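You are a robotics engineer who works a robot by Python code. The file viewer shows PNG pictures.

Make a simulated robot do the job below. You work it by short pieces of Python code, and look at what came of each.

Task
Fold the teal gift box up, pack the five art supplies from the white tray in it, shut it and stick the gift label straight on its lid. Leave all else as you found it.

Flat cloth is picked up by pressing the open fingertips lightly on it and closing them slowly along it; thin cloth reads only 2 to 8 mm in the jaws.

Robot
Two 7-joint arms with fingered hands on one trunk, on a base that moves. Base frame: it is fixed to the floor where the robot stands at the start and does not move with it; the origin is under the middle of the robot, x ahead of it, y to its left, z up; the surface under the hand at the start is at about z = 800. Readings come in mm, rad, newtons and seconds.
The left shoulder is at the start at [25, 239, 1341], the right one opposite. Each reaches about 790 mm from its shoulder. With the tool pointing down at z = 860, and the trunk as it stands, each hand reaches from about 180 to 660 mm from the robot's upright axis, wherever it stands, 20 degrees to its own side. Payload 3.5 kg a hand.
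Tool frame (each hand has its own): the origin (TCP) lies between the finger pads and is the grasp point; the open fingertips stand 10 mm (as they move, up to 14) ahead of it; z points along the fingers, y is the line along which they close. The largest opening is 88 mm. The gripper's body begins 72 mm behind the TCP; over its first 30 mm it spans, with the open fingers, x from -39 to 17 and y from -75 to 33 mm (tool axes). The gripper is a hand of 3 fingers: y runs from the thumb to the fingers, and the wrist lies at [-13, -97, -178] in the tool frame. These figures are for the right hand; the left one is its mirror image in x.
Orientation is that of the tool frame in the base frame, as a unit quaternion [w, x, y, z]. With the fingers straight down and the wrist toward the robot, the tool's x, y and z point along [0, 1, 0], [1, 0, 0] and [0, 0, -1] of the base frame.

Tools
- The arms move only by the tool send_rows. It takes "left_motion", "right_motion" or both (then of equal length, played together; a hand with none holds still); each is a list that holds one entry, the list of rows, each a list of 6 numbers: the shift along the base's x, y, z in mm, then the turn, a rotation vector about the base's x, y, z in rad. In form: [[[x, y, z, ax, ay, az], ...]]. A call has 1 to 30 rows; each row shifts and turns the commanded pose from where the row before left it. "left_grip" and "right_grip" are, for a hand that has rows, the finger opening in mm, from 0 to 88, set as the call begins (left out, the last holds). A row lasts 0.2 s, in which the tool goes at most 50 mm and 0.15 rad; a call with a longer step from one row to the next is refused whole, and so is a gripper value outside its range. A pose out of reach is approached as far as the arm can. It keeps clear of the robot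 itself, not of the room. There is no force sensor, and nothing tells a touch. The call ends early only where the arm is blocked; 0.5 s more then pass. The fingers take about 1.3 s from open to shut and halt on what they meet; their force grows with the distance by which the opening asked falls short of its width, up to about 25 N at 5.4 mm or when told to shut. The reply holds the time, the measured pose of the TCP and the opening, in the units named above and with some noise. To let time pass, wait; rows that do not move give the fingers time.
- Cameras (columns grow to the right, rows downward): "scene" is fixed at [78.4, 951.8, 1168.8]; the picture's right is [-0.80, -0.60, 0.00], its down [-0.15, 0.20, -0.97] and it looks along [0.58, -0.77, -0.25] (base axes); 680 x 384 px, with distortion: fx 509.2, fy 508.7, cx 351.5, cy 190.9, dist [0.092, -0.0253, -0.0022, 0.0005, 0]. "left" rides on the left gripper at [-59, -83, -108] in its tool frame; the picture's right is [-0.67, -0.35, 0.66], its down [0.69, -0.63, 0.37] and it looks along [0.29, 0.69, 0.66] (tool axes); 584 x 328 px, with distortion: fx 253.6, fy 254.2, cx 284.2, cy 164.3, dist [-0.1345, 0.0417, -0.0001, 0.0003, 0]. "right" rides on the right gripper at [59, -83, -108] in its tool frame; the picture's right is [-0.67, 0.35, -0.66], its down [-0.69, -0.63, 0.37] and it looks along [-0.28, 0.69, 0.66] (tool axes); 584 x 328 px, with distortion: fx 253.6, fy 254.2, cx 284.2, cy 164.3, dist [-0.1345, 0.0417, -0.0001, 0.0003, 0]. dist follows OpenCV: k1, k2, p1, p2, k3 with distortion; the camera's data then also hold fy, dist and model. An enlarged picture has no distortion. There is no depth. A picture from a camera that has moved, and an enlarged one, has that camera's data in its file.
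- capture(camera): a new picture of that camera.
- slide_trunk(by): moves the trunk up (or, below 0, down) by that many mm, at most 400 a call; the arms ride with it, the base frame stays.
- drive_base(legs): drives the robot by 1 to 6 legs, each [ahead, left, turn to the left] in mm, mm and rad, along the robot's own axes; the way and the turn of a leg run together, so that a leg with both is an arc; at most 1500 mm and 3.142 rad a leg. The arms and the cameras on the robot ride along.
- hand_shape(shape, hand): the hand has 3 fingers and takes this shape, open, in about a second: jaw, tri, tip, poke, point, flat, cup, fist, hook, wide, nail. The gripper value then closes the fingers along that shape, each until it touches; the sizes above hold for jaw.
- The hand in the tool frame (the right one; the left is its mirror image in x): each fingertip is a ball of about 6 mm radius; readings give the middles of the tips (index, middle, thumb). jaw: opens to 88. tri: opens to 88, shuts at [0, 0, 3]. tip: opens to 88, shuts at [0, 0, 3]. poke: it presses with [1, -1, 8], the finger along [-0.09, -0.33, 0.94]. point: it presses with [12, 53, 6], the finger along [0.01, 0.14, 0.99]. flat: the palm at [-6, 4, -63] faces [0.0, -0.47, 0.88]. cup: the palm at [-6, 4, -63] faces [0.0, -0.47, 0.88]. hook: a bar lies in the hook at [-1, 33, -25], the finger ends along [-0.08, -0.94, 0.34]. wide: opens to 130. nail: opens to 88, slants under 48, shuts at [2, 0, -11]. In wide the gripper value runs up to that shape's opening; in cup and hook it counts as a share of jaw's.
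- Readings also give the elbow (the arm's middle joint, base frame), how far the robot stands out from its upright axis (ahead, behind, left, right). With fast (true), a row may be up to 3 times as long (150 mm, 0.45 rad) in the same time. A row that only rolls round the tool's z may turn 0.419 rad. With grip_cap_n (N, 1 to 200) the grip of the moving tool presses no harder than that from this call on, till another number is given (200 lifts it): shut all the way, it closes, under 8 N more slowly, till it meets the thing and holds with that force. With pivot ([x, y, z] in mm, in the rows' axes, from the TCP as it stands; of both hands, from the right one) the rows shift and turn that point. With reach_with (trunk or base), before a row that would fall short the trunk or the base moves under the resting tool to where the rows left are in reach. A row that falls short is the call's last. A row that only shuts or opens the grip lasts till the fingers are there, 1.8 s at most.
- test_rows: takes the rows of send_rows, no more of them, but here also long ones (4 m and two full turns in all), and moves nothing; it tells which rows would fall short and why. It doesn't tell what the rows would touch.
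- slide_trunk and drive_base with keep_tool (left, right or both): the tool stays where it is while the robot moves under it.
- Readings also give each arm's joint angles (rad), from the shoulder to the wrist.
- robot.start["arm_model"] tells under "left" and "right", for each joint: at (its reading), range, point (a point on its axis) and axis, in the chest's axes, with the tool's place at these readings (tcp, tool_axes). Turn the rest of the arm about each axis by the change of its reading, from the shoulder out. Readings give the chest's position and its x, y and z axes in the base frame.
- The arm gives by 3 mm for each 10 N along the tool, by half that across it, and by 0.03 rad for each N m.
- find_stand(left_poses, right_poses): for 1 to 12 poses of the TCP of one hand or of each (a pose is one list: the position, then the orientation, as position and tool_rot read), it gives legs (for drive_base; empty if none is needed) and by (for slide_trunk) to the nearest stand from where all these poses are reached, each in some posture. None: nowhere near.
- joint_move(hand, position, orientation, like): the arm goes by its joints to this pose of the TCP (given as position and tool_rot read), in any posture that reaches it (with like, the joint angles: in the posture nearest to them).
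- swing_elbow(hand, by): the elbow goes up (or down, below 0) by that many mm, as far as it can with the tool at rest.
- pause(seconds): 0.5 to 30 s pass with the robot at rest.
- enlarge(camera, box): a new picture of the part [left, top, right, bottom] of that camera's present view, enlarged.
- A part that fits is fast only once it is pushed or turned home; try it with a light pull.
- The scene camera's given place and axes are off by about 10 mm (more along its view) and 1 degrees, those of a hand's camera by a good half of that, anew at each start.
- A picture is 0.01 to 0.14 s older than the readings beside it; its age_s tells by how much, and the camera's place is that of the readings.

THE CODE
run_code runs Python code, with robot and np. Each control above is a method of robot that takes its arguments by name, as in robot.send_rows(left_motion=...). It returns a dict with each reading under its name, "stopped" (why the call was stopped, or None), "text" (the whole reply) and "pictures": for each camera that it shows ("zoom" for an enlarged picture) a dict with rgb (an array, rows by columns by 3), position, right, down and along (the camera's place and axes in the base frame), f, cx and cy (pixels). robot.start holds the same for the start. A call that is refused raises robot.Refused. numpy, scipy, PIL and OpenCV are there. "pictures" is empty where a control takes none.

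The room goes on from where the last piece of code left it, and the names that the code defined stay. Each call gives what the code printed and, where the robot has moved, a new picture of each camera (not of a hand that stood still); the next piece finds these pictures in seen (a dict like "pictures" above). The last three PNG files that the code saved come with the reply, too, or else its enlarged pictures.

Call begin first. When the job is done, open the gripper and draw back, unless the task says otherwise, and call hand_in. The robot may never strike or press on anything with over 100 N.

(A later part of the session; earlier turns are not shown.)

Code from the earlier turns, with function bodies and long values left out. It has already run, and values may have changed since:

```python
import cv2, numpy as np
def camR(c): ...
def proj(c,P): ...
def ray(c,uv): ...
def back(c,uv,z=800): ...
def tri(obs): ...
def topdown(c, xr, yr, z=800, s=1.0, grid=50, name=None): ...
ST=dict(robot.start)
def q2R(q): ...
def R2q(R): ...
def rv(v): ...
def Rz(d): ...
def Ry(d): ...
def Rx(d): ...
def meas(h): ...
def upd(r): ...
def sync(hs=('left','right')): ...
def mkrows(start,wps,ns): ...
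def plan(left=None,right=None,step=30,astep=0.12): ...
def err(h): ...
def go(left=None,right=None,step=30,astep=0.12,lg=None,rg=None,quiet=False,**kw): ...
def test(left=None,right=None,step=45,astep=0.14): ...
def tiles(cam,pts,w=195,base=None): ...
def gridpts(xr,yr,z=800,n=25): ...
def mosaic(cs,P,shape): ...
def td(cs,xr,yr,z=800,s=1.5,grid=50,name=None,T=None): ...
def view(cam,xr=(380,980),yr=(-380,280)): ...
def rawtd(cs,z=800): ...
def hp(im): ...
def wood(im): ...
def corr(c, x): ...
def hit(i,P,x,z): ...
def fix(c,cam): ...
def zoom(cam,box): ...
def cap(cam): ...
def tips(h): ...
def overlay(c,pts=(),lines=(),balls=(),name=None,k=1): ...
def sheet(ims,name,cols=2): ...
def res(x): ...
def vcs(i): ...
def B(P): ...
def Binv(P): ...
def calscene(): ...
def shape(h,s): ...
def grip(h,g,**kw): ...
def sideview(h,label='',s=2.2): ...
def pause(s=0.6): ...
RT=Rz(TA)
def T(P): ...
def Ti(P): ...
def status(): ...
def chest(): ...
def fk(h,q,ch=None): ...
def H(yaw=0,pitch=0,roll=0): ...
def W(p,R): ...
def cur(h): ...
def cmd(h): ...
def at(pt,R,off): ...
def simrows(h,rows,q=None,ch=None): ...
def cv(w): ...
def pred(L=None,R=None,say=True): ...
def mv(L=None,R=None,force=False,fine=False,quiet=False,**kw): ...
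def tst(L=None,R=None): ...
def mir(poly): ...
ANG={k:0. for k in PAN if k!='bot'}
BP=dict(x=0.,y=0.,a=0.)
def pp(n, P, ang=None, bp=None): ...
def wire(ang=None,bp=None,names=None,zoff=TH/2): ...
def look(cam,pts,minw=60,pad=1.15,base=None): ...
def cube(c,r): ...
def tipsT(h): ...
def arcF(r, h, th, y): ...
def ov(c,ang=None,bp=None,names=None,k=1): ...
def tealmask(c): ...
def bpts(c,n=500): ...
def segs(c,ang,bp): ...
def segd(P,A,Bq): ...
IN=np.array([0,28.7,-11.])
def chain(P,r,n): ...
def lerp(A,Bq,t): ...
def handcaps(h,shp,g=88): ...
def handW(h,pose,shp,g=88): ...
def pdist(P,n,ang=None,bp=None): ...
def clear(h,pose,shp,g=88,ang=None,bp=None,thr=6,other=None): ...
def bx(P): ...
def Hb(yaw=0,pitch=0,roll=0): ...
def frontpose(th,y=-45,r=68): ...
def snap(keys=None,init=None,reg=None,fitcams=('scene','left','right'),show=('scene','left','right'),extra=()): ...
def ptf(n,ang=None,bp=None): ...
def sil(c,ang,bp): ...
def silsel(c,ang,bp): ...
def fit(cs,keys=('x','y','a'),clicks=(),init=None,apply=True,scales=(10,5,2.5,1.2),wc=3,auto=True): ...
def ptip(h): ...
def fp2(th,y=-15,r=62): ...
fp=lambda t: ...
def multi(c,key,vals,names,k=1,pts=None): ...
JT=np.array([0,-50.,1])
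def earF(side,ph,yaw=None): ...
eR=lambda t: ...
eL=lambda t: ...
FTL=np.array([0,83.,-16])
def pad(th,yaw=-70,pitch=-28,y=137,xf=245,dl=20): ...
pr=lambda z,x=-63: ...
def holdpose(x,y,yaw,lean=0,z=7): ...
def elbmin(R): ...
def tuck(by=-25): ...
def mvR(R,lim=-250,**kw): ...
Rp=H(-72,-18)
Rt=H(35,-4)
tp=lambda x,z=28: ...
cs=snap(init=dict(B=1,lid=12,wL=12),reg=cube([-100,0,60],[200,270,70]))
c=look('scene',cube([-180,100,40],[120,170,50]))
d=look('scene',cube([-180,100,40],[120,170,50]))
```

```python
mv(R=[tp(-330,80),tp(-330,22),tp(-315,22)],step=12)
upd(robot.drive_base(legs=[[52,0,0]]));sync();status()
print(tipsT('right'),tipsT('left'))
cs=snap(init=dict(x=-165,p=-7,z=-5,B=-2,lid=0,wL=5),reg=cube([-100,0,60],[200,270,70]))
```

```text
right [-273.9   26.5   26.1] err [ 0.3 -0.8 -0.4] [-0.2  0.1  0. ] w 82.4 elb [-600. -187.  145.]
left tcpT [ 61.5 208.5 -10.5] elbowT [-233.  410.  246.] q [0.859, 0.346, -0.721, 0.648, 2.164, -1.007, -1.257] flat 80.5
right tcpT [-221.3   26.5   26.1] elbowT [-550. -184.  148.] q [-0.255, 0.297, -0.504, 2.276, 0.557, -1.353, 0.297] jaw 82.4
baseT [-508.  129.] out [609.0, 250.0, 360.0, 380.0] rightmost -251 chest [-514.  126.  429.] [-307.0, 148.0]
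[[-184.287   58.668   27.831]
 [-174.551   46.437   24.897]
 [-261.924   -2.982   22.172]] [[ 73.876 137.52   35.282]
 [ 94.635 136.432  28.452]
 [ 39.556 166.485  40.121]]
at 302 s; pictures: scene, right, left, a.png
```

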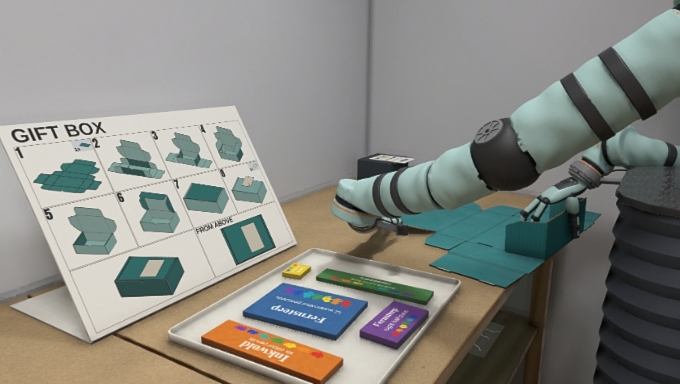

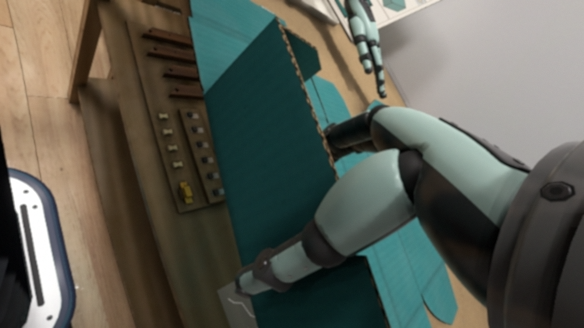

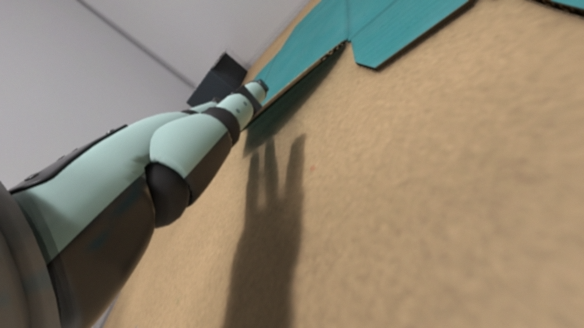

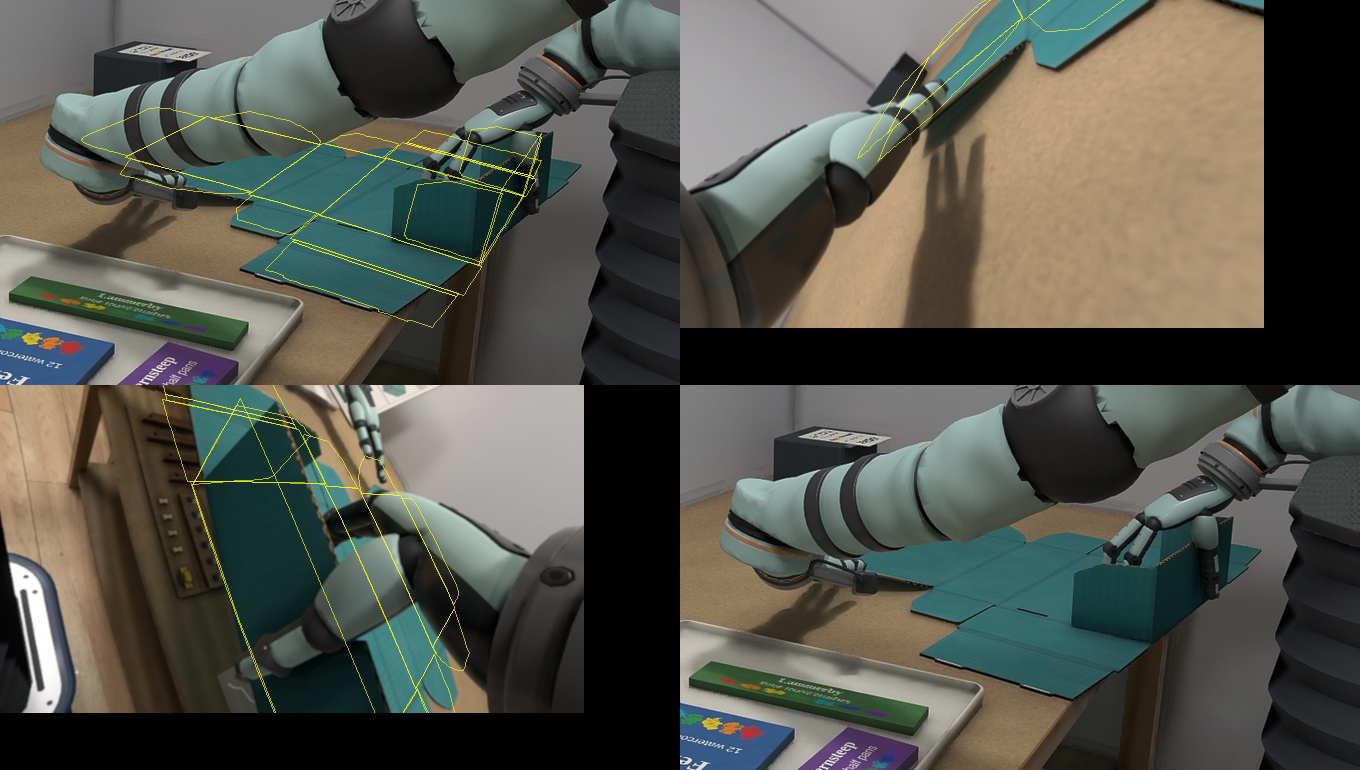

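```python
c=cs['scene'];BP.update(p=0,z=0);ANG.update(B=0,lid=0,wL=0)
fit([],('x','y','a'),init=dict(a=-10),clicks=[(c,'IL',(70.5,269,1.5),(240,269)),(c,'IL',(-70.5,269,1.5),(391,311)),(c,'bot',(56,109,1.5),(336,224)),(c,'IR',(-70.5,-269,1.5),(581,162)),(c,'eBL',(133,183.5,1.5),(231,223))])
mv(L=at([20,240,110],H(-55,-5),FTL),R=[tp(-275,30),tp(-275,110)])
cs=snap(reg=bx(cube([200,50,20],[170,130,20])))
print(pp('IR',[[70.5,-269,0],[-70.5,-269,0]]))
```

```text
fit {'x': -171.2, 'y': -6.3, 'a': -7.9} median 1.7
pred right elbow end [-549. -144.  136.] min y -197.0 min z 136.0 q [-0.25  0.14 -0.4   2.51  0.77 -1.84  0.38] short 15.6 FLAG
Traceback (most recent call last):
  File "code72", line 4, in <module>
    mv(L=at([20,240,110],H(-55,-5),FTL),R=[tp(-275,30),tp(-275,110)])
    ~~^^^^^^^^^^^^^^^^^^^^^^^^^^^^^^^^^^^^^^^^^^^^^^^^^^^^^^^^^^^^^^^
  File "code22", line 33, in mv
    if not pred(L,R,False) and not force: raise RuntimeError('guard')
                                          ^^^^^^^^^^^^^^^^^^^^^^^^^^^
RuntimeError: guard
at 302 s; pictures: none, as the robot has not moved
```

```python
mv(L=at([50,200,70],H(-65,-12),FTL),R=tp(-272,40))
upd(robot.drive_base(legs=[[-35,0,0]],keep_tool='right'));sync()
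mv(R=tp(-275,100));
upd(robot.slide_trunk(by=40));sync()
mv(L=at([0,250,120],H(-50,-5),FTL));mvR([([-170,-120,170],H(10,0))]);status()
cs=snap(reg=bx(cube([200,50,20],[170,130,20])))
```

```text
left [ 16.9 272.7  37.5] err [-0.2  2.1  0.4] [ 0.1 -0.1  0.3] w 80.5 elb [-272.  532.  265.]
right [-230.5   16.3   43.8] err [ 0.7 -1.  -0.7] [-0.2  0.1  0. ] w 82.4 elb [-557. -192.  149.]
right [-235.6   16.7  104.4] err [-1.4 -0.5 -0.1] [-0.1  0.1  0. ] w 82.4 elb [-539. -182.  136.]
left [-53.1 312.5  99.7] err [-0.8  0.2  2.9] [ 0.2 -0.3  0.2] w 80.5 elb [-357.  562.  300.]
tuck [-506. -234.  193.] -> [-530. -195.  180.]
right [-170.2 -122.3  170.2] err [-0.2 -2.3  0.2] [ 0.  -0.   0.1] w 82.4 elb [-497. -224.  191.]
left tcpT [-53.  312.5  98.5] elbowT [-356.  567.  302.] q [0.555, 0.838, -0.723, 1.63, 1.405, -0.93, -0.051] flat 80.5
right tcpT [-170.2 -122.3  170.2] elbowT [-497. -224.  191.] q [0.026, 0.38, -0.024, 2.325, 1.023, -1.958, 0.782] jaw 82.4
baseT [-536.  127.] out [559.0, 252.0, 513.0, 415.0] rightmost -288 chest [-560.  129.  471.] [-347.0, 108.0]
at 311 s; pictures: scene, right, left, a.png
```

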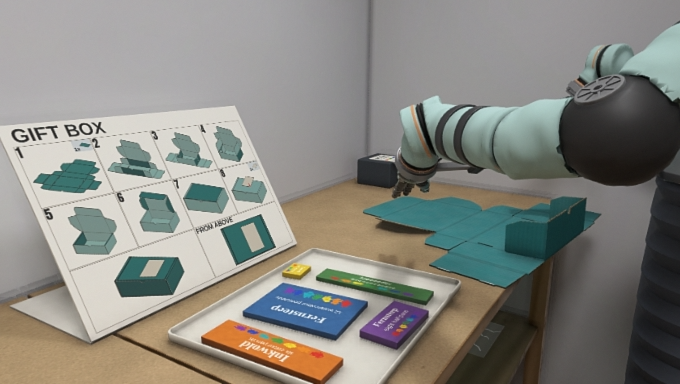

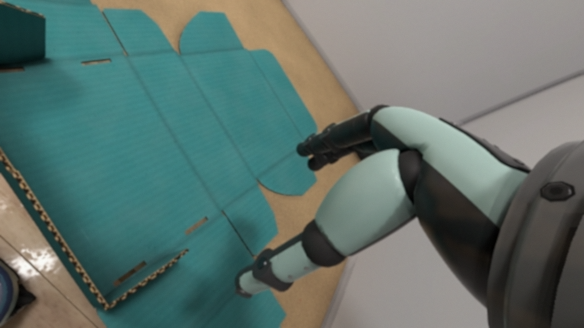

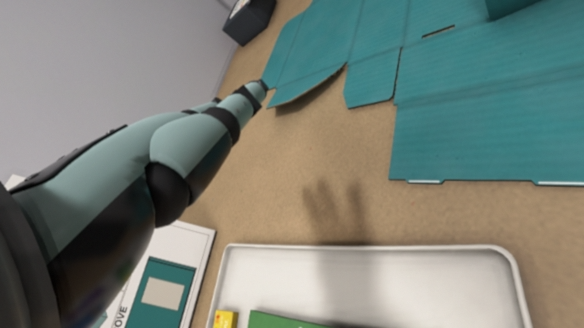

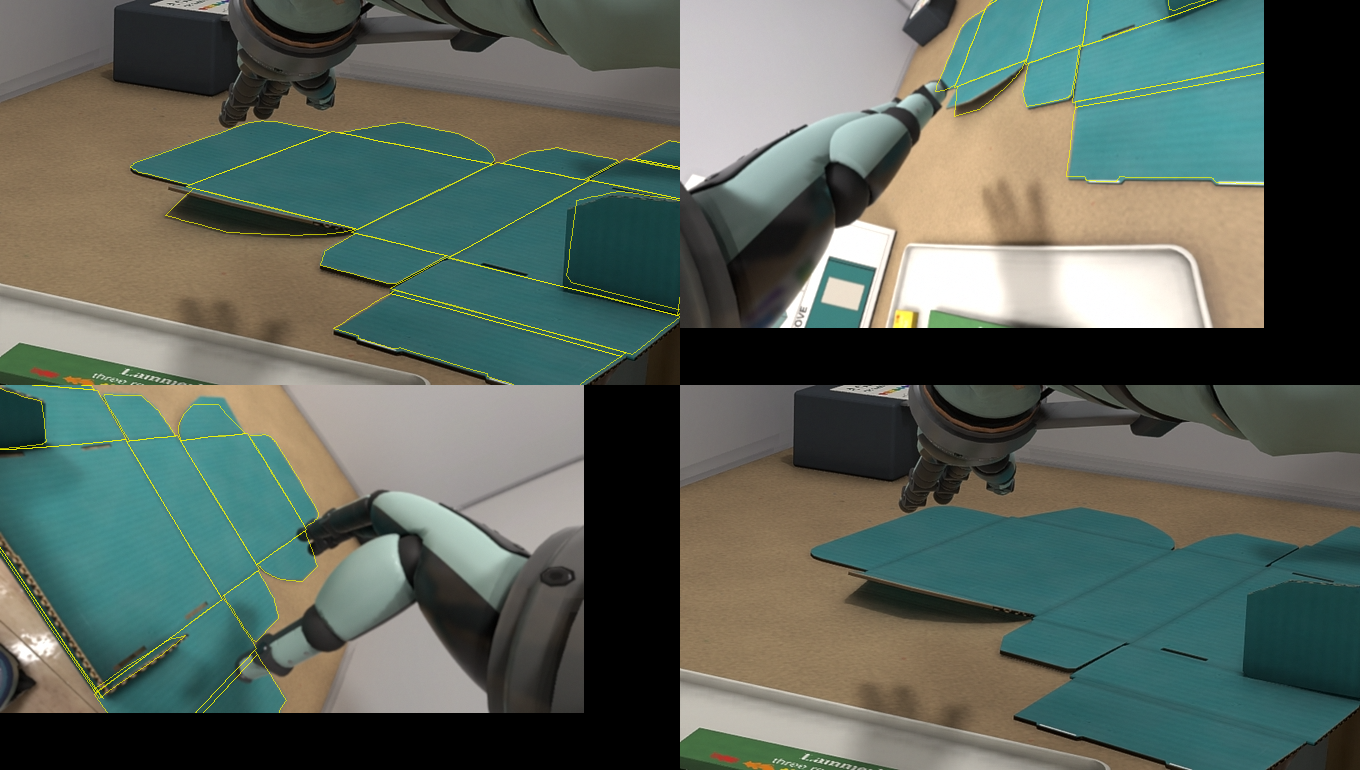

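```python
ANG['wL']=19
def pad(th,y=112,xf=248,yaw=None,h=-8):
    yaw=np.interp(th,[0,40,90],[-78,-82,-100]) if yaw is None else yaw
    pitch=np.interp(th,[0,5,20],[-14,-16,-28]);roll=np.interp(th,[15,90],[0,30])
    return at(pp('lid',[xf,y,h],{'B':th,'lid':14*min(1,max(th,0)/30)}),Ry(-roll)@Hb(yaw,pitch),FTL)
def ins(y,z=7.5): return at(bx([248-(y-112)*0.2,y,z]),Hb(-78,-14),FTL)
cp,cR=chest()
for dx,dy,dz in[(0,0,0),(40,-20,-40),(45,-30,-70)]:
    ch=(cp+RT@[dx,dy,dz],cR)
    q=None
    rows=plan(cv([(cmd('left')[0]+[dx,dy,dz],None)]),None,1e9,1e9)['left']
    # pose relative to the shifted chest: subtract the shift from the targets
    W_=[ins(200,40),ins(185),ins(122),pad(10),pad(30),pad(60),pad(90)]
    o=simrows('left',plan(cv([(p-[dx,dy,dz],R) for p,R in W_]),None,1e9,1e9)['left'])
    print(dx,dy,dz,'short',max(a[2] for a in o),'min q4',min(a[0][3] for a in o),'min elbow z',min(a[1][2] for a in o)+dz,o[-1][0])
for th in(5,10,20,40,60,90): print(th,pad(th)[0].round(),clear('left',pad(th),'flat',0,{'B':th,'lid':14*min(1,th/30),'wL':35},thr=12))
print(clear('left',ins(122),'flat',0,{'wL':40},thr=40))
```

```text
0 0 0 short 1160.7676647109004 min q4 0.03491 min elbow z 217.73369235859593 [ 2.967  2.566 -2.566  2.318 -2.862 -2.862  1.167]
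40 -20 -40 short 1272.6089661695307 min q4 0.03491 min elbow z 252.90943406666656 [-1.152 -0.401 -2.566  0.035 -2.862  2.862 -3.002]
45 -30 -70 short 1275.6716547116491 min q4 0.03491 min elbow z 228.46946939022382 [-1.152 -0.401 -2.566  0.035 -2.862  2.862 -3.002]
5 [ 85. 146. -26.] index-lid:2 index-table:6 index-wL:1 middle-lid:6 middle-wL:6 thumb-wL:8
10 [ 84. 143. -12.] index-lid:1 index-wL:1 middle-lid:7 middle-wL:6 thumb-wL:7
20 [ 76. 138.  14.] index-lid:0 index-wL:-1 middle-lid:8 middle-wL:8 thumb-wL:6
40 [ 49. 143.  71.] index-lid:0 index-wL:-2 middle-lid:10 middle-wL:10 thumb-wL:-0
60 [ 15. 149. 109.] index-lid:1 index-wL:-3 middle-lid:11 middle-wL:11 thumb-wL:2
90 [-52. 159. 137.] index-lid:3 index-wL:-3 middle-lid:11 middle-wL:11 thumb-wL:9
index-lid:10 index-table:2 index-wL:-2 middle-lid:14 middle-wL:0 palm-wL:23 thumb-wL:10
at 311 s; pictures: none, as the robot has not moved
```

```python
def P7(pose): p,R=W(*pose);return [*map(float,p),*R2q(R)]
def stand(L=None,R=None):
    a={}
    if L: a['left_poses']=[P7(p) for p in L]
    if R: a['right_poses']=[P7(p) for p in R]
    r=robot.find_stand(**a);print(r['text'].replace('\n',' | '));return r
def wrist(h,pose): return pose[0]+pose[1]@np.array([13 if h=='left' else -13,-97,-178])
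sh=Ti(fk('left',ST['left_joint angles'])[2][1]);print(sh)
sv=dict(BP)
for bp in(sv,dict(x=-175,y=5,a=4)):
    BP.update(bp)
    stand([ins(185),ins(122),pad(20),pad(60),pad(90)],[holdpose(30,25,55,-5)])
    print([np.linalg.norm(wrist('left',p)-sh).round() for p in[ins(185),ins(122),pad(20),pad(60),pad(90)]],wrist('left',ins(122)))
BP.update(sv)
```

```text
[-512.172  369.61   472.87 ]
legs: [[0.0, 0.0, -0.262]] | by: -300.0
[np.float64(692.0), np.float64(699.0), np.float64(688.0), np.float64(583.0), np.float64(508.0)] [ 87.052 294.835 121.142]
legs: [] | by: -200.0
[np.float64(622.0), np.float64(634.0), np.float64(624.0), np.float64(523.0), np.float64(456.0)] [ 15.443 353.007 121.142]
at 311 s; pictures: scene
```

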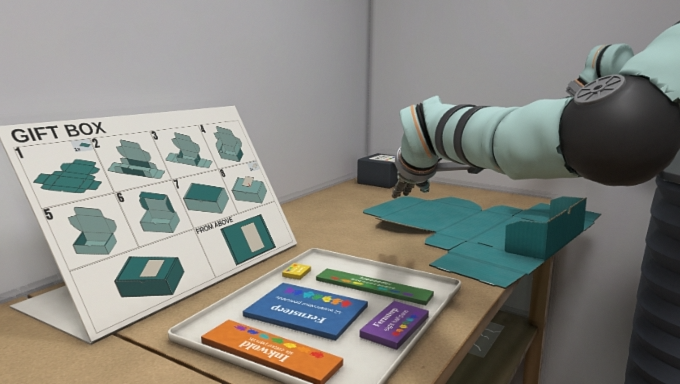

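```python
shape('left','nail');grip('left',45);sync()
hR=holdpose(35,10,50,0,z=9.5)
mvR([(hR[0]+[0,0,130],hR[1]),(hR[0]+[0,0,14],hR[1])],fine=True)
mv(R=hR,step=4)
RnL2=Hb(0,8)
mv(L=[at(bx([90,226,90]),RnL2,IN),at(bx([90,226,14]),RnL2,IN)],fine=True)
mv(L=at(bx([90,226,6]),RnL2,IN),step=3)
piv=hR[0].copy();p0=bx([77.5,226,6])
def rotp(p,d): q=(p-piv)@Rz(d).T+piv;return q
mv(L=[at(rotp(p0,d),Rz(d)@RnL2,IN) for d in(0,3,6,9,12)],R=[(hR[0],Rz(d)@hR[1]) for d in(0,3,6,9,12)],step=5)
mv(L=[(cmd('left')[0]+[7,0,4],None),(cmd('left')[0]+[7,20,110],None)],R=[(cmd('right')[0]+[0,0,4],None),(cmd('right')[0]+[0,0,15],None)],step=15)
shape('left','flat');sync()
cs=snap(('x','y','a'),dict(x=-172,y=-13,a=4),reg=cube([-60,0,30],[200,270,35]),fitcams=('scene',))
```

```text
right [-136.4   -0.7   25.2] err [-1.2  0.5  1.7] [ 0.2  0.  -0.2] w 82.3 elb [-468. -188.  184.]
right [-138.     2.5   11.4] err [-2.8  3.7  1.9] [ 0.3 -0.2 -0.1] w 81.8 elb [-469. -189.  184.]
left [-80.7 208.3   6.3] err [-0.1 -0.9 -0.8] [ 0.1 -0.1  0.2] w 44.5 elb [-344.  441.  232.]
left [-81.  209.2  -1.1] err [-0.4 -0.1 -0.2] [ 0.1 -0.1  0.2] w 44.5 elb [-342.  438.  232.]
left [-139.   214.6    0. ] err [-1.  -0.6  0.9] [ 0.2 -0.3  0.2] w 43.3 elb [-396.  442.  203.]
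right [-137.7    0.7   10.6] err [-2.6  2.   1.1] [ 0.3 -0.2 -0.1] w 86.1 elb [-449. -203.  191.]
left [-130.8  235.5  109.8] err [0.2 0.4 0.7] [ 0.2 -0.2  0. ] w 44.3 elb [-384.  447.  209.]
right [-138.     1.1   24.6] err [-2.9  2.3  0.1] [-0.1  0.3 -0.1] w 85.5 elb [-446. -206.  192.]
fit {'x': -176.1, 'y': -14.3, 'a': 2.7} median 0.87
at 330 s; pictures: scene, right, left, a.png
```

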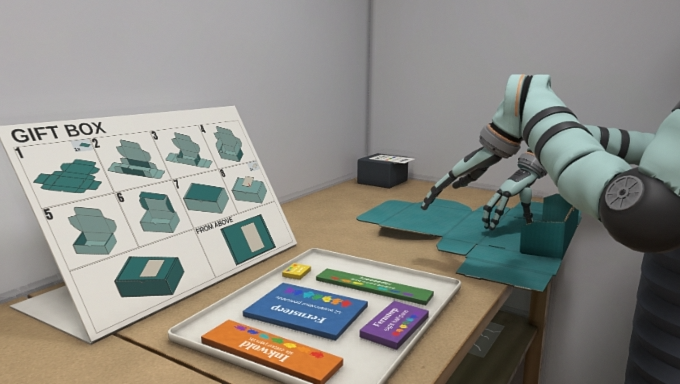

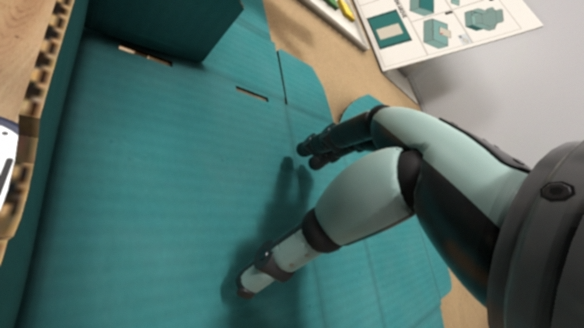

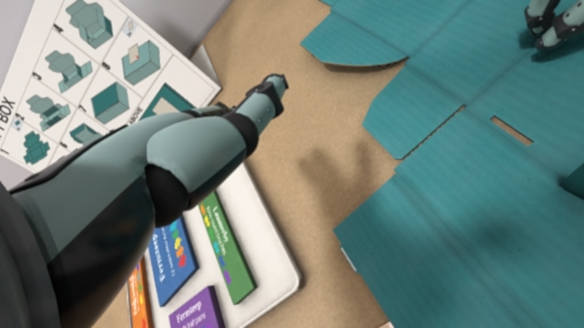

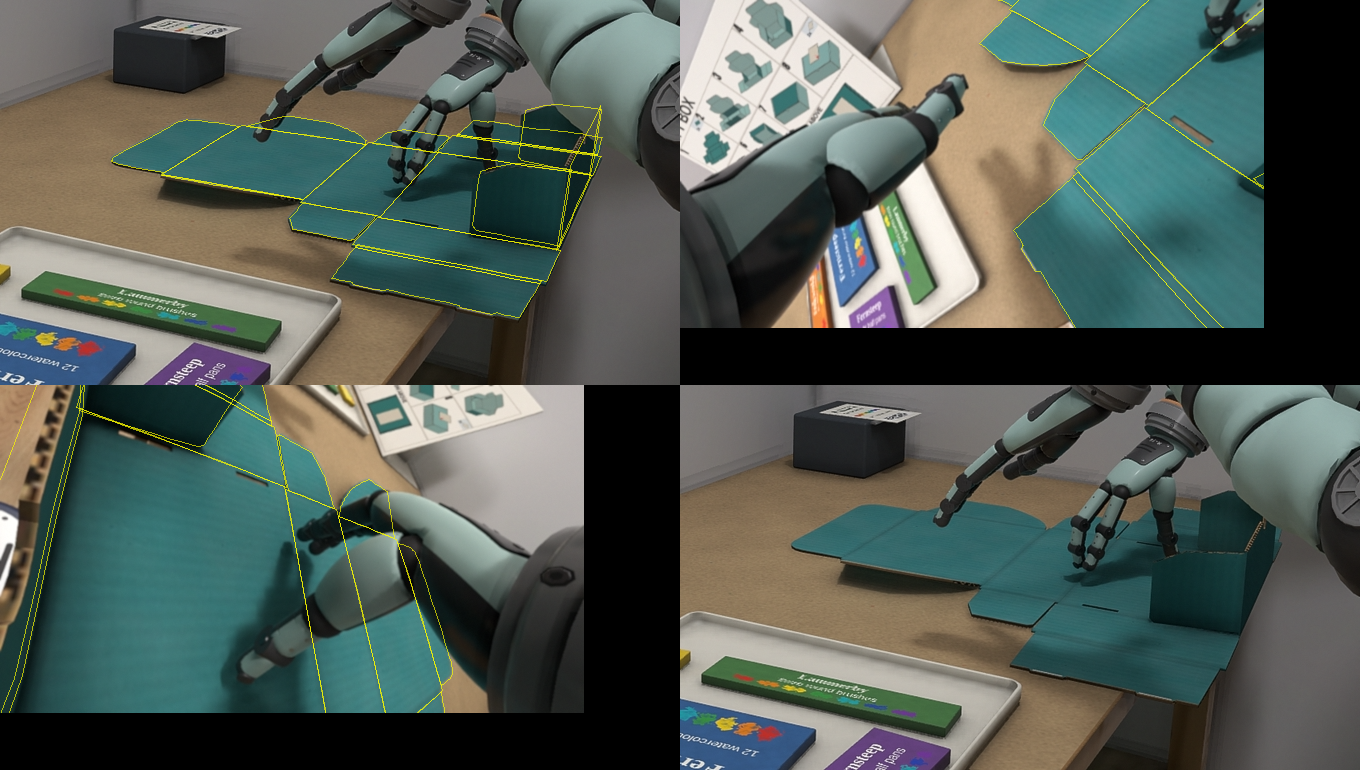

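```python
mv(L=at([0,230,150],H(-60,-12),FTL))
mv(R=(cmd('right')[0]+[0,0,50],None))
upd(robot.drive_base(legs=[[36,-15,0]],keep_tool='right'));sync()
upd(robot.slide_trunk(by=-50));sync();status()
holdR=holdpose(32,25,55,0)
def pad(th,y=112,xf=250,yaw=None,h=-8):
    yaw=np.interp(th,[0,30,80],[-70,-76,-98]) if yaw is None else yaw
    pitch=np.interp(th,[0,5,20],[-14,-16,-28]);roll=np.interp(th,[15,90],[0,30])
    return at(pp('lid',[xf,y,h],{'B':th,'lid':14*min(1,max(th,0)/30)}),Ry(-roll)@Hb(yaw,pitch),FTL)
def ins(y,z=7.5): return at(bx([250-(y-112)*0.2,y,z]),Hb(-70,-14),FTL)
pred(L=[ins(200,40),ins(185),ins(122),pad(10),pad(30),pad(60),pad(90)]);pred(R=holdR)
r=test(left=cv([ins(200,40),ins(185),ins(122),pad(10),pad(30),pad(60),pad(90)]))
```

```text
left [-39.4 299.4 115.9] err [-0.5  2.  -1.2] [0.1 0.4 0.1] w 0.0 elb [-352.  552.  296.]
right [-136.3    2.5   75.7] err [1.7 1.4 1.1] [0. 0. 0.] w 85.5 elb [-438. -216.  202.]
STOPPED: the arm was blocked; the commanded pose is now the measured one
left tcpT [ -5.5 282.7  69.5] elbowT [-310.  547.  260.] q [0.59, 0.836, -0.693, 1.573, 1.686, -0.894, -0.414] flat 0.0
right tcpT [-137.     2.3   26.6] elbowT [-382. -293.  189.] q [0.281, 0.658, -0.67, 2.009, 1.033, -1.232, 0.267] jaw 85.5
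baseT [-505.  115.] out [560.0, 254.0, 511.0, 480.0] rightmost -365 chest [-514.  112.  428.] [-303.0, 152.0]
pred left elbow end [-338.  520.  212.] min y 414.0 min z 204.0 q [ 0.44  0.69 -0.58  1.88  1.86 -1.   -1.19] short 0.0 
pred right elbow end [-387. -287.  185.] min y -287.0 min z 185.0 q [ 0.27  0.64 -0.71  1.96  1.03 -1.16  0.16] short 0.0 FLAG
every row is in reach
left fingertips at the last pose, as now bent (base frame): [[424.0, 38.0, 972.0], [441.0, 28.0, 980.0], [402.0, 76.0, 962.0]]
at 337 s; pictures: scene, left
```

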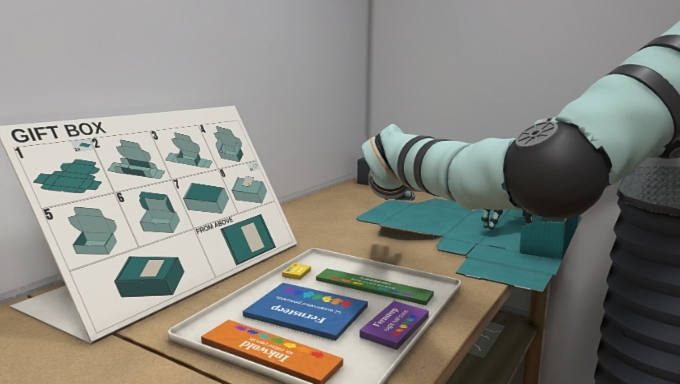

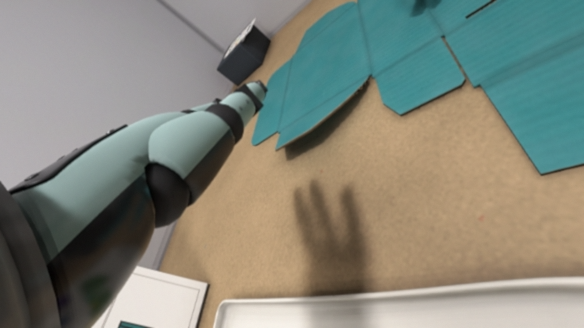

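```python
tuck(-30);tuck(-20);status()
pred(R=holdR)
```

```text
tuck [-382. -293.  189.] -> [-414. -252.  155.]
tuck [-414. -252.  155.] -> [-434. -216.  140.]
left tcpT [ -5.6 283.2  69.2] elbowT [-310.  544.  259.] q [0.59, 0.838, -0.693, 1.576, 1.684, -0.895, -0.41] flat 0.0
right tcpT [-138.1    3.7   25.8] elbowT [-434. -216.  140.] q [0.105, 0.337, -0.375, 2.002, 1.049, -1.529, 0.04] jaw 85.5
baseT [-505.  115.] out [560.0, 254.0, 512.0, 396.0] rightmost -281 chest [-515.  113.  427.] [-303.0, 152.0]
pred right elbow end [-439. -213.  139.] min y -213.0 min z 139.0 q [ 0.09  0.33 -0.4   1.95  1.05 -1.46 -0.07] short 0.0
at 338 s; pictures: scene
```

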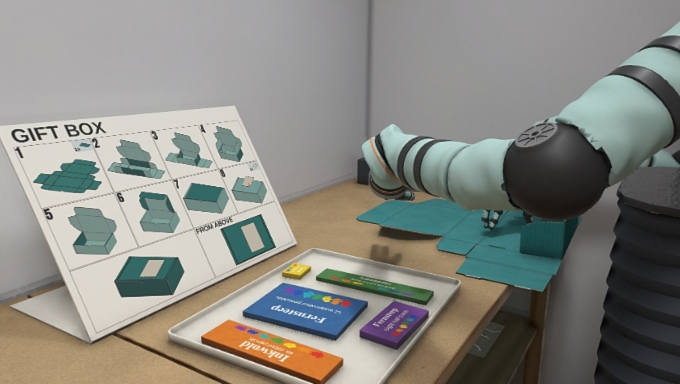

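```python
mv(R=(holdR[0]+[0,0,14],holdR[1]),fine=True);mv(R=holdR,step=4)
mv(L=[ins(195,50),ins(185,16)],fine=True);print(tipsT('left'))
mv(L=[ins(182,9),ins(150,9)],step=6)
a=cap('left')
mv(L=[ins(126,9)],step=6);print(tipsT('left'))
cs=snap(init=dict(wL=36),reg=cube([0,100,40],[150,100,45]),extra=[a])
```

```text
right [-143.6   12.5   20.5] err [ 1.7  0.3 -0.5] [0.4 0.3 0.1] w 85.5 elb [-433. -216.  141.]
right [-143.7   13.2    9.2] err [1.6 1.  2.2] [ 0.6 -0.1  0.2] w 85.3 elb [-440. -216.  137.]
left [ 22.1 252.6 -20.3] err [ 1.1  0.4 -0.7] [-0.  -0.3 -0.1] w 0.0 elb [-283.  467.  219.]
[[ 41.232 180.476  19.959]
 [ 62.274 179.393  16.338]
 [  4.414 206.163  28.884]]
left [ 31.3 218.7 -27.7] err [ 1.7  1.1 -1.1] [0.2 0.2 0. ] w 0.0 elb [-271.  440.  217.]
left [ 36.5 194.4 -27.5] err [ 1.   0.6 -0.9] [0.1 0.1 0. ] w 80.5 elb [-258.  422.  220.]
[[ 55.481 123.459  12.392]
 [ 77.014 121.185   8.647]
 [ 19.203 147.838  21.661]]
at 347 s; pictures: scene, right, left, a.png
```

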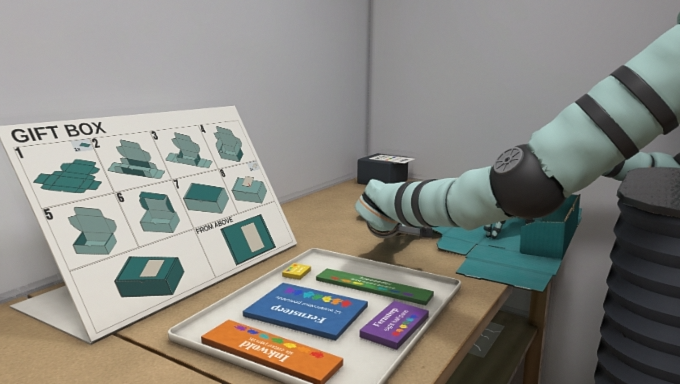

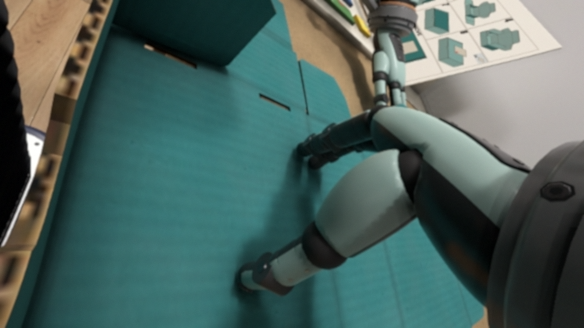

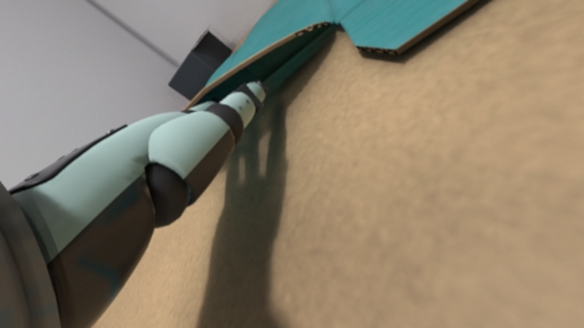

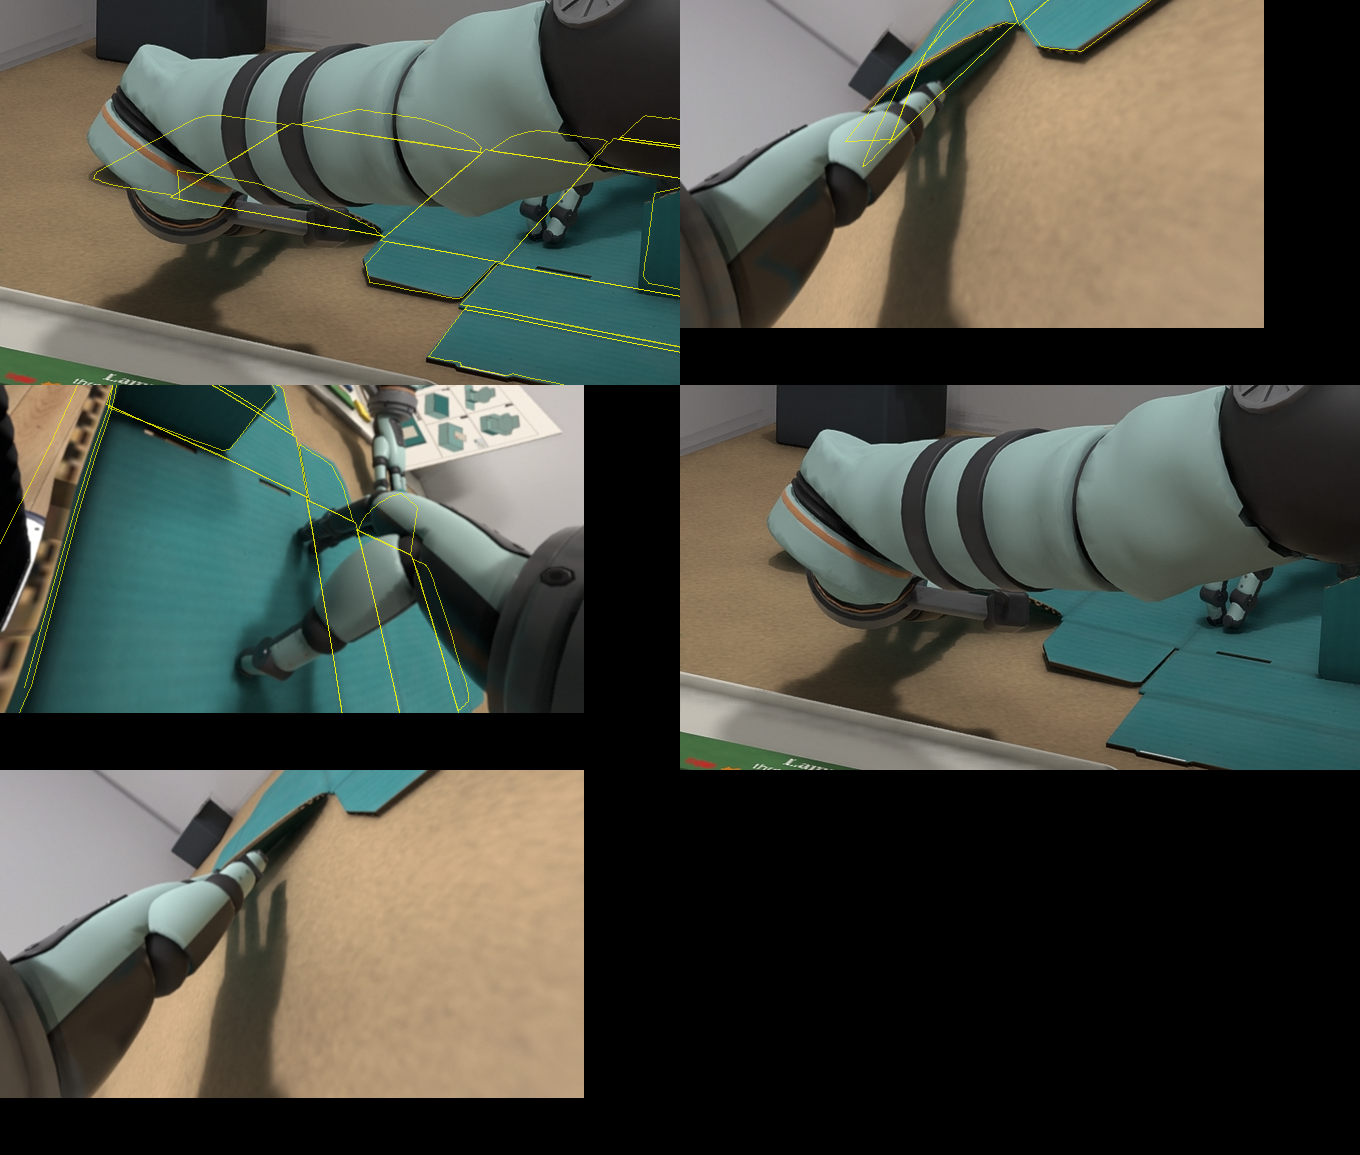

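```python
mv(R=(holdR[0]+[0,0,-2],None))
pd=lambda t:pad(t,y=np.interp(t,[4,15],[120,102]))
mv(L=[pd(t) for t in(5,8,12,16,20,25,30,35,40,45)],step=10)
def snap2(init=None,reg=None,show=('scene','left','right'),name='a.png',raw=False):
    reg=reg if reg is not None else bx(cube([0,0,40],[150,200,45]))
    if init: 
        for k,v in init.items(): (ANG if k in ANG else BP)[k]=v
    cs={k:(look('scene',reg) if k=='scene' else cap(k)) for k in show}
    sheet([ov(cs[k]) for k in show]+([cs['scene']] if raw else []),name,cols=2 if (len(show)+raw)!=3 else 3);return cs
cs=snap2(dict(B=45,lid=14,wL=25),cube([-80,0,100],[170,200,110]))
```

```text
right [-144.2   12.7   11.1] err [1.  0.6 6.1] [ 0.5 -0.1  0.3] w 79.0 elb [-436. -211.  137.]
left [  7.  162.2  79.5] err [ 1.2  1.2 -1.4] [-0.  -0.2  0.3] w 80.5 elb [-289.  461.  209.]
at 354 s; pictures: scene, left
```

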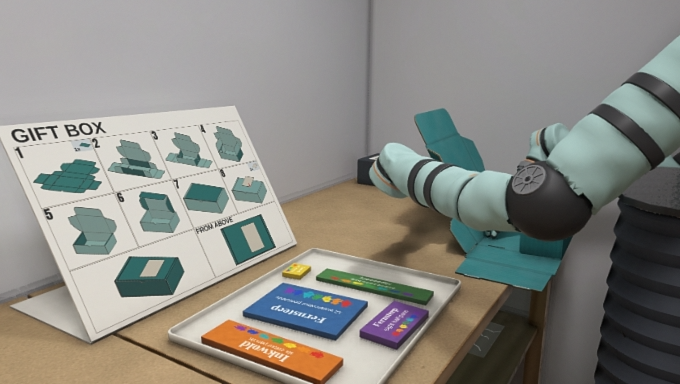

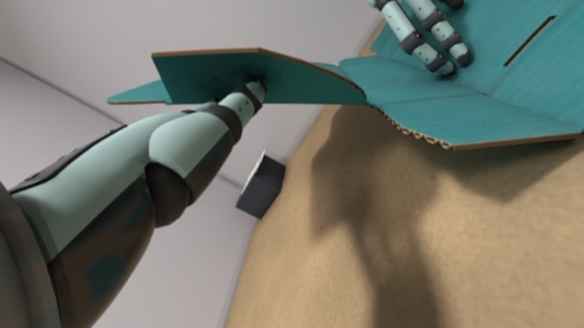

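```python
def snap2(init=None,reg=None,show=('scene','left','right'),name='a.png',raw=False):
    reg=reg if reg is not None else bx(cube([0,0,40],[150,200,45]))
    if init: 
        for k,v in init.items(): (ANG if k in ANG else BP)[k]=v
    cs={k:(look('scene',reg) if k=='scene' else cap(k)) for k in show}
    sheet([ov(cs[k]) for k in show]+([cs['scene']] if raw else []),name,cols=2);return cs
cs=snap2(dict(B=45,lid=14,wL=25),cube([-80,0,100],[170,200,110]))
```

```text
at 356 s; pictures: a.png
```

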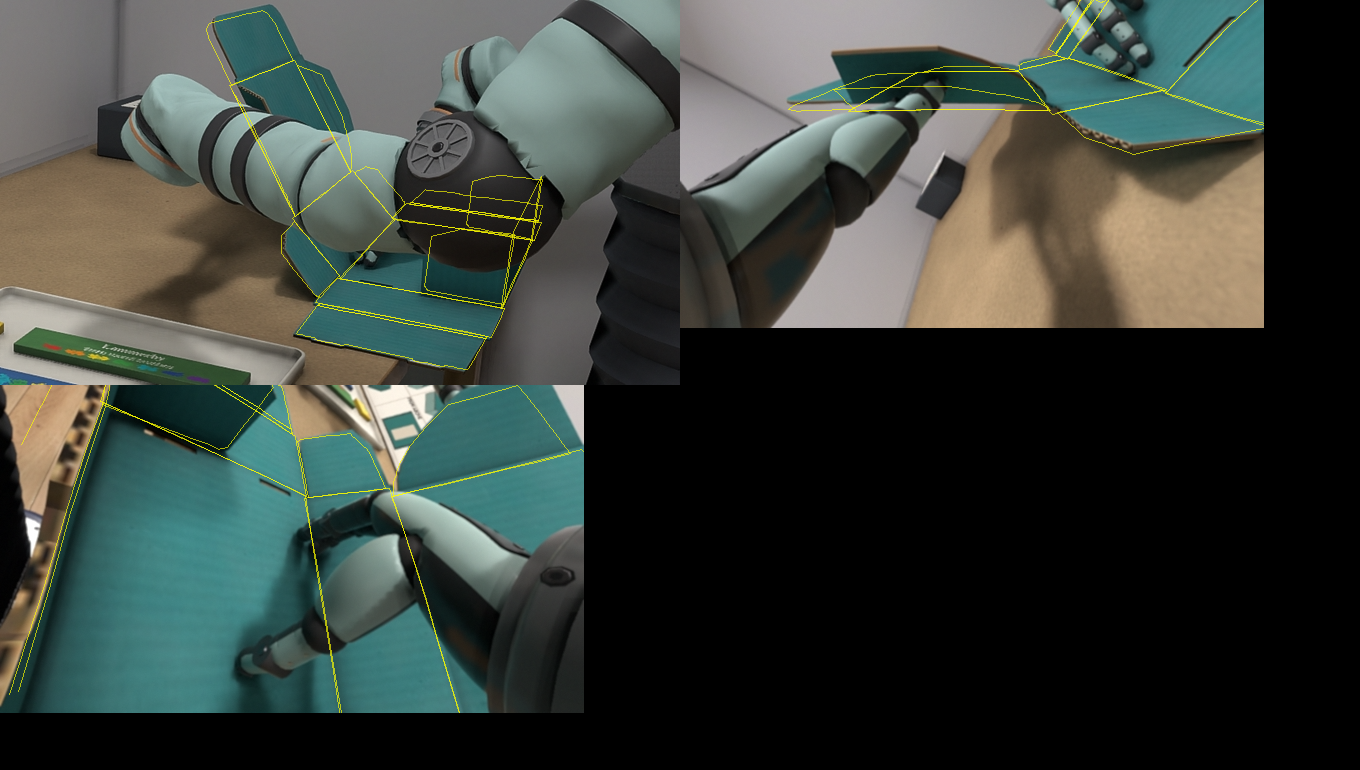

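```python
for th in(85,90,95,100): print(th,clear('right',cur('right'),'jaw',88,{'B':th,'lid':15,'wL':45},thr=12,other=handW('left',pd(th),'flat')))
mv(L=[pd(t) for t in range(50,91,5)],step=10)
cs=snap2(dict(B=91,lid=14,wL=45),cube([-130,0,150],[150,200,160]))
```

```text
85 index-B:10 index-bot:1 middle-B:-3 middle-bot:1 thumb-bot:-0 thumb-table:3
90 cuff-lid:9 index-B:8 index-bot:1 middle-B:-5 middle-bot:1 middle-lid:8 palm-B:7 palm-lid:5 thumb-bot:-0 thumb-table:3
95 cuff-lid:-4 cuff-tuck:3 index-B:6 index-bot:1 middle-B:-7 middle-bot:1 middle-lid:2 palm-B:0 palm-lid:-2 thumb-bot:-0 thumb-table:3
100 cuff-lid:-18 cuff-tuck:-13 cuff-wR:6 index-B:2 index-bot:1 index-lid:10 middle-B:-7 middle-bot:1 middle-lid:-5 palm-B:-5 palm-lid:-9 thumb-bot:-0 thumb-table:3
left [-87.1 157.8 129.8] err [ 2.   1.9 -1.8] [-0.1  0.2  0. ] w 80.5 elb [-332.  513.  207.]
at 362 s; pictures: scene, left, a.png
```

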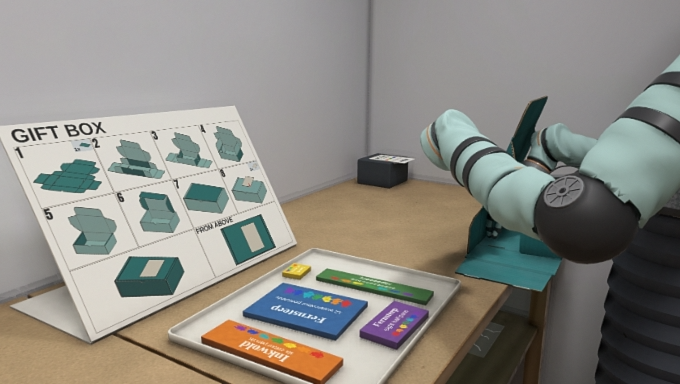

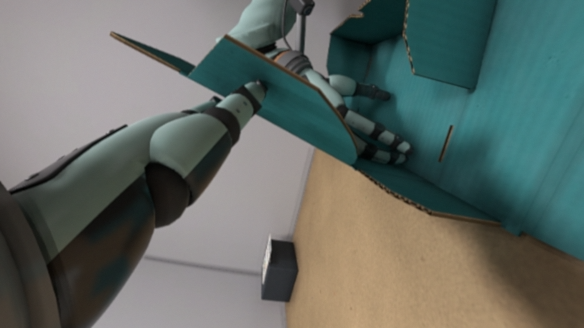

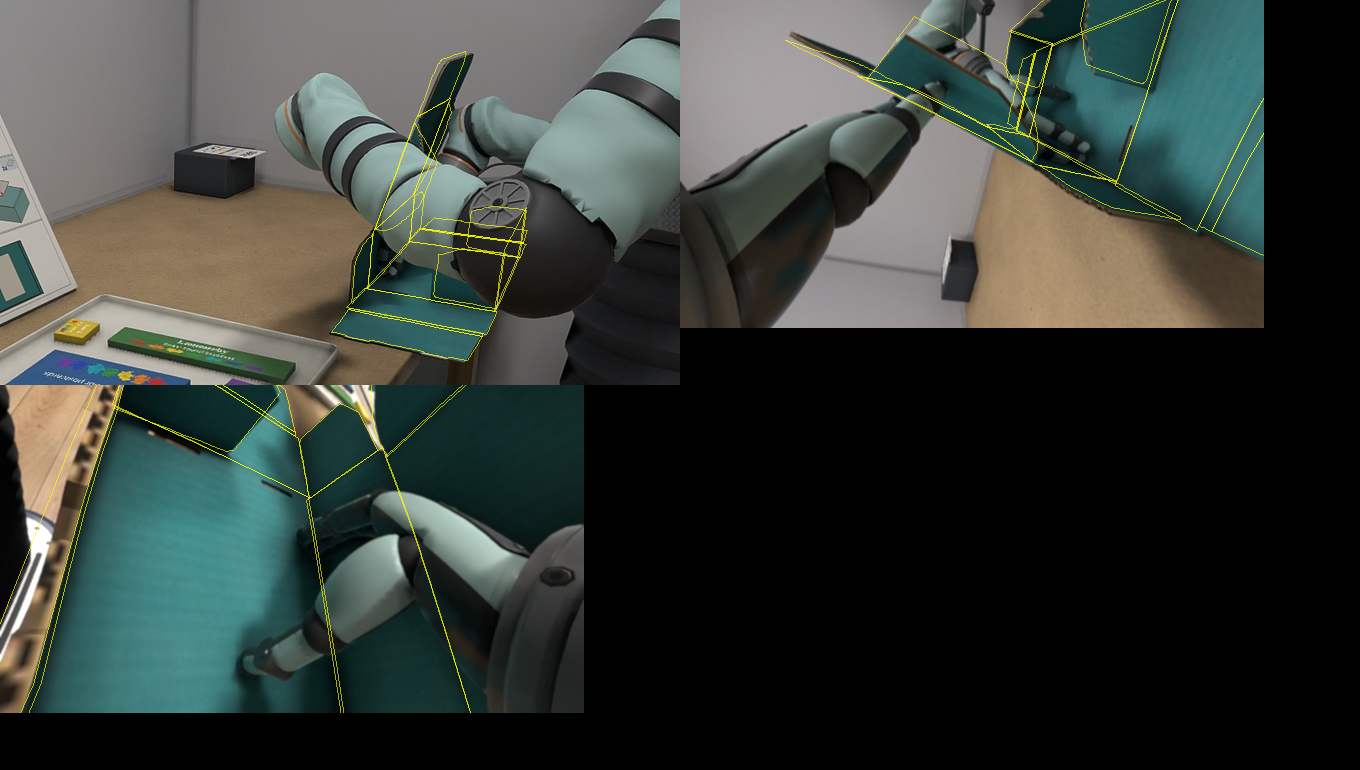

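```python
mv(L=[pd(t) for t in range(85,34,-10)],step=12)
mv(L=[pad(35,y=200),at([-60,290,170],H(-60,-10),FTL)],step=25)
cs=snap2(dict(B=52,lid=2,wL=22),cube([-60,0,130],[200,200,140]),raw=True)
```

```text
left [ 20.1 162.   58.8] err [ 1.5  1.  -0.2] [0.1 0.4 0. ] w 80.5 elb [-281.  446.  207.]
left [-97.7 359.  138.1] err [ 1.8  0.6 -1.7] [0.  0.2 0.2] w 80.5 elb [-391.  629.  327.]
at 371 s; pictures: scene, left, a.png
```

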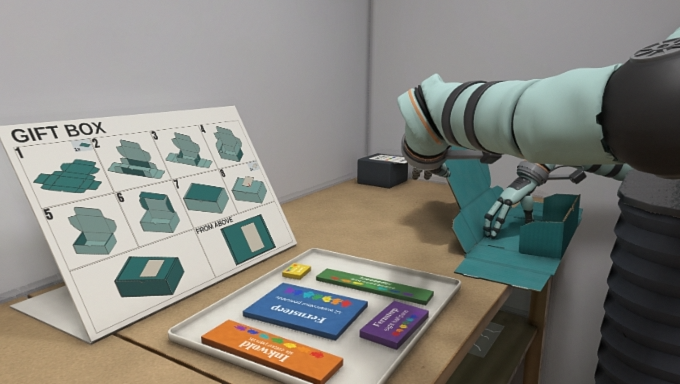

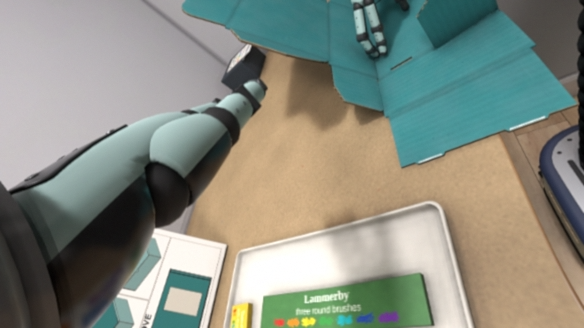

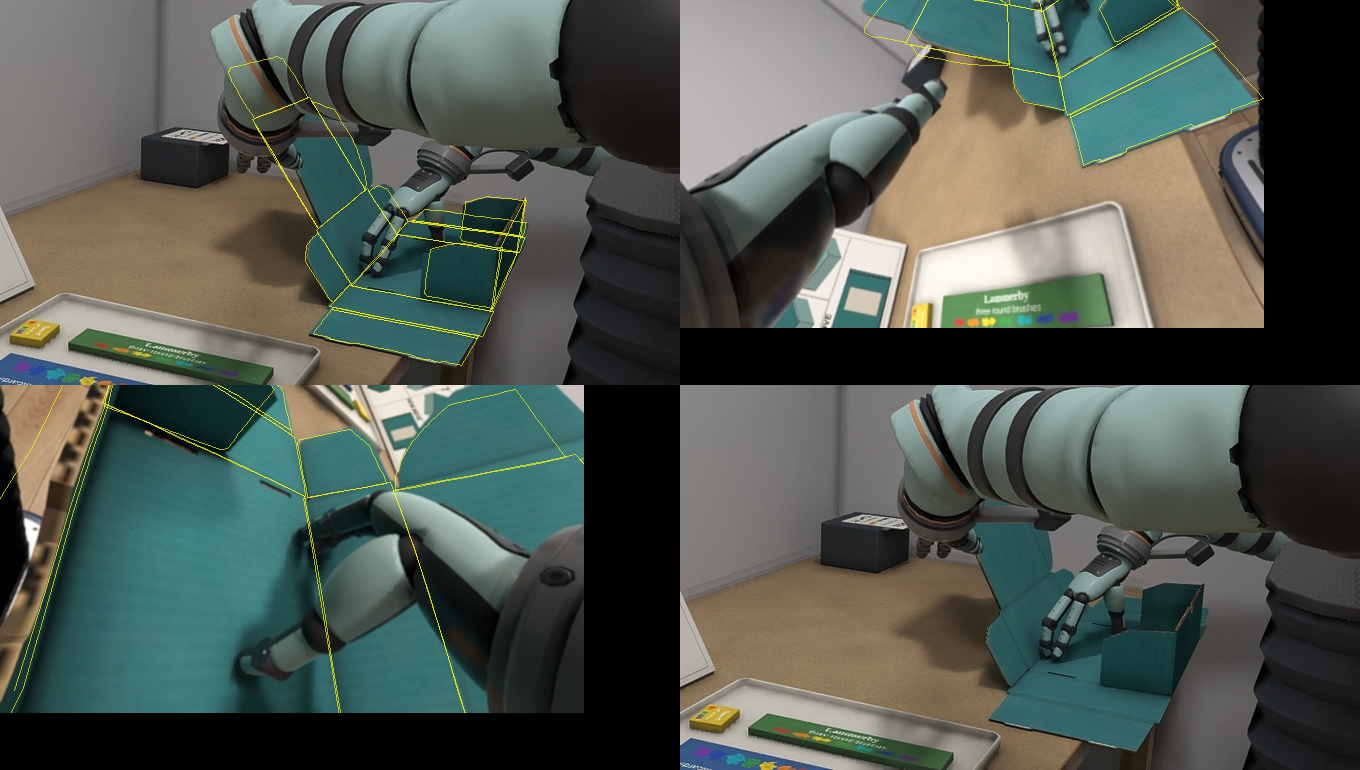

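```python
ANG.update(B=54,lid=4,wL=20,eFL=83,eFR=85)
mv(R=(cmd('right')[0]+[0,0,12],None),step=4);sync('right')
print(tipsT('right'))
p0=bx([30,-30,17]);Rr=Hb(35,-1)
mv(R=(p0-[10,0,0],Rr))
print(clear('right',cur('right'),'jaw',thr=15))
mv(R=(p0+[48,22,0],Rr),step=5)
mv(R=[(p0+[25,22,3],Rr),(p0+[10,0,130],H(20,0))])
cs=snap2(dict(x=-133,y=-2),cube([-60,0,130],[200,200,140]),raw=True)
```

```text
right [-143.1   13.4   16.5] err [ 2.2  1.2 -0.5] [0.2 0.2 0.2] w 86.9 elb [-433. -217.  137.]
[[-121.497   57.534   15.974]
 [-108.706   50.843   13.83 ]
 [-168.888  -27.823   14.352]]
right [-157.6  -43.3   17.4] err [-2.9 -0.5  0.4] [ 0.2  0.1 -0.1] w 87.9 elb [-494. -216.  134.]
index-bot:7 middle-B:12 middle-bot:7 thumb-bot:6 thumb-table:9
right [-97.6 -20.5  18.7] err [-0.9  0.3  1.7] [0.1 0.3 0.1] w 87.9 elb [-431. -197.  134.]
right [-134.6  -44.8  147.6] err [ 0.1 -2.   0.6] [-0.  -0.   0.2] w 88.0 elb [-413. -195.  137.]
at 380 s; pictures: scene, right, a.png
```

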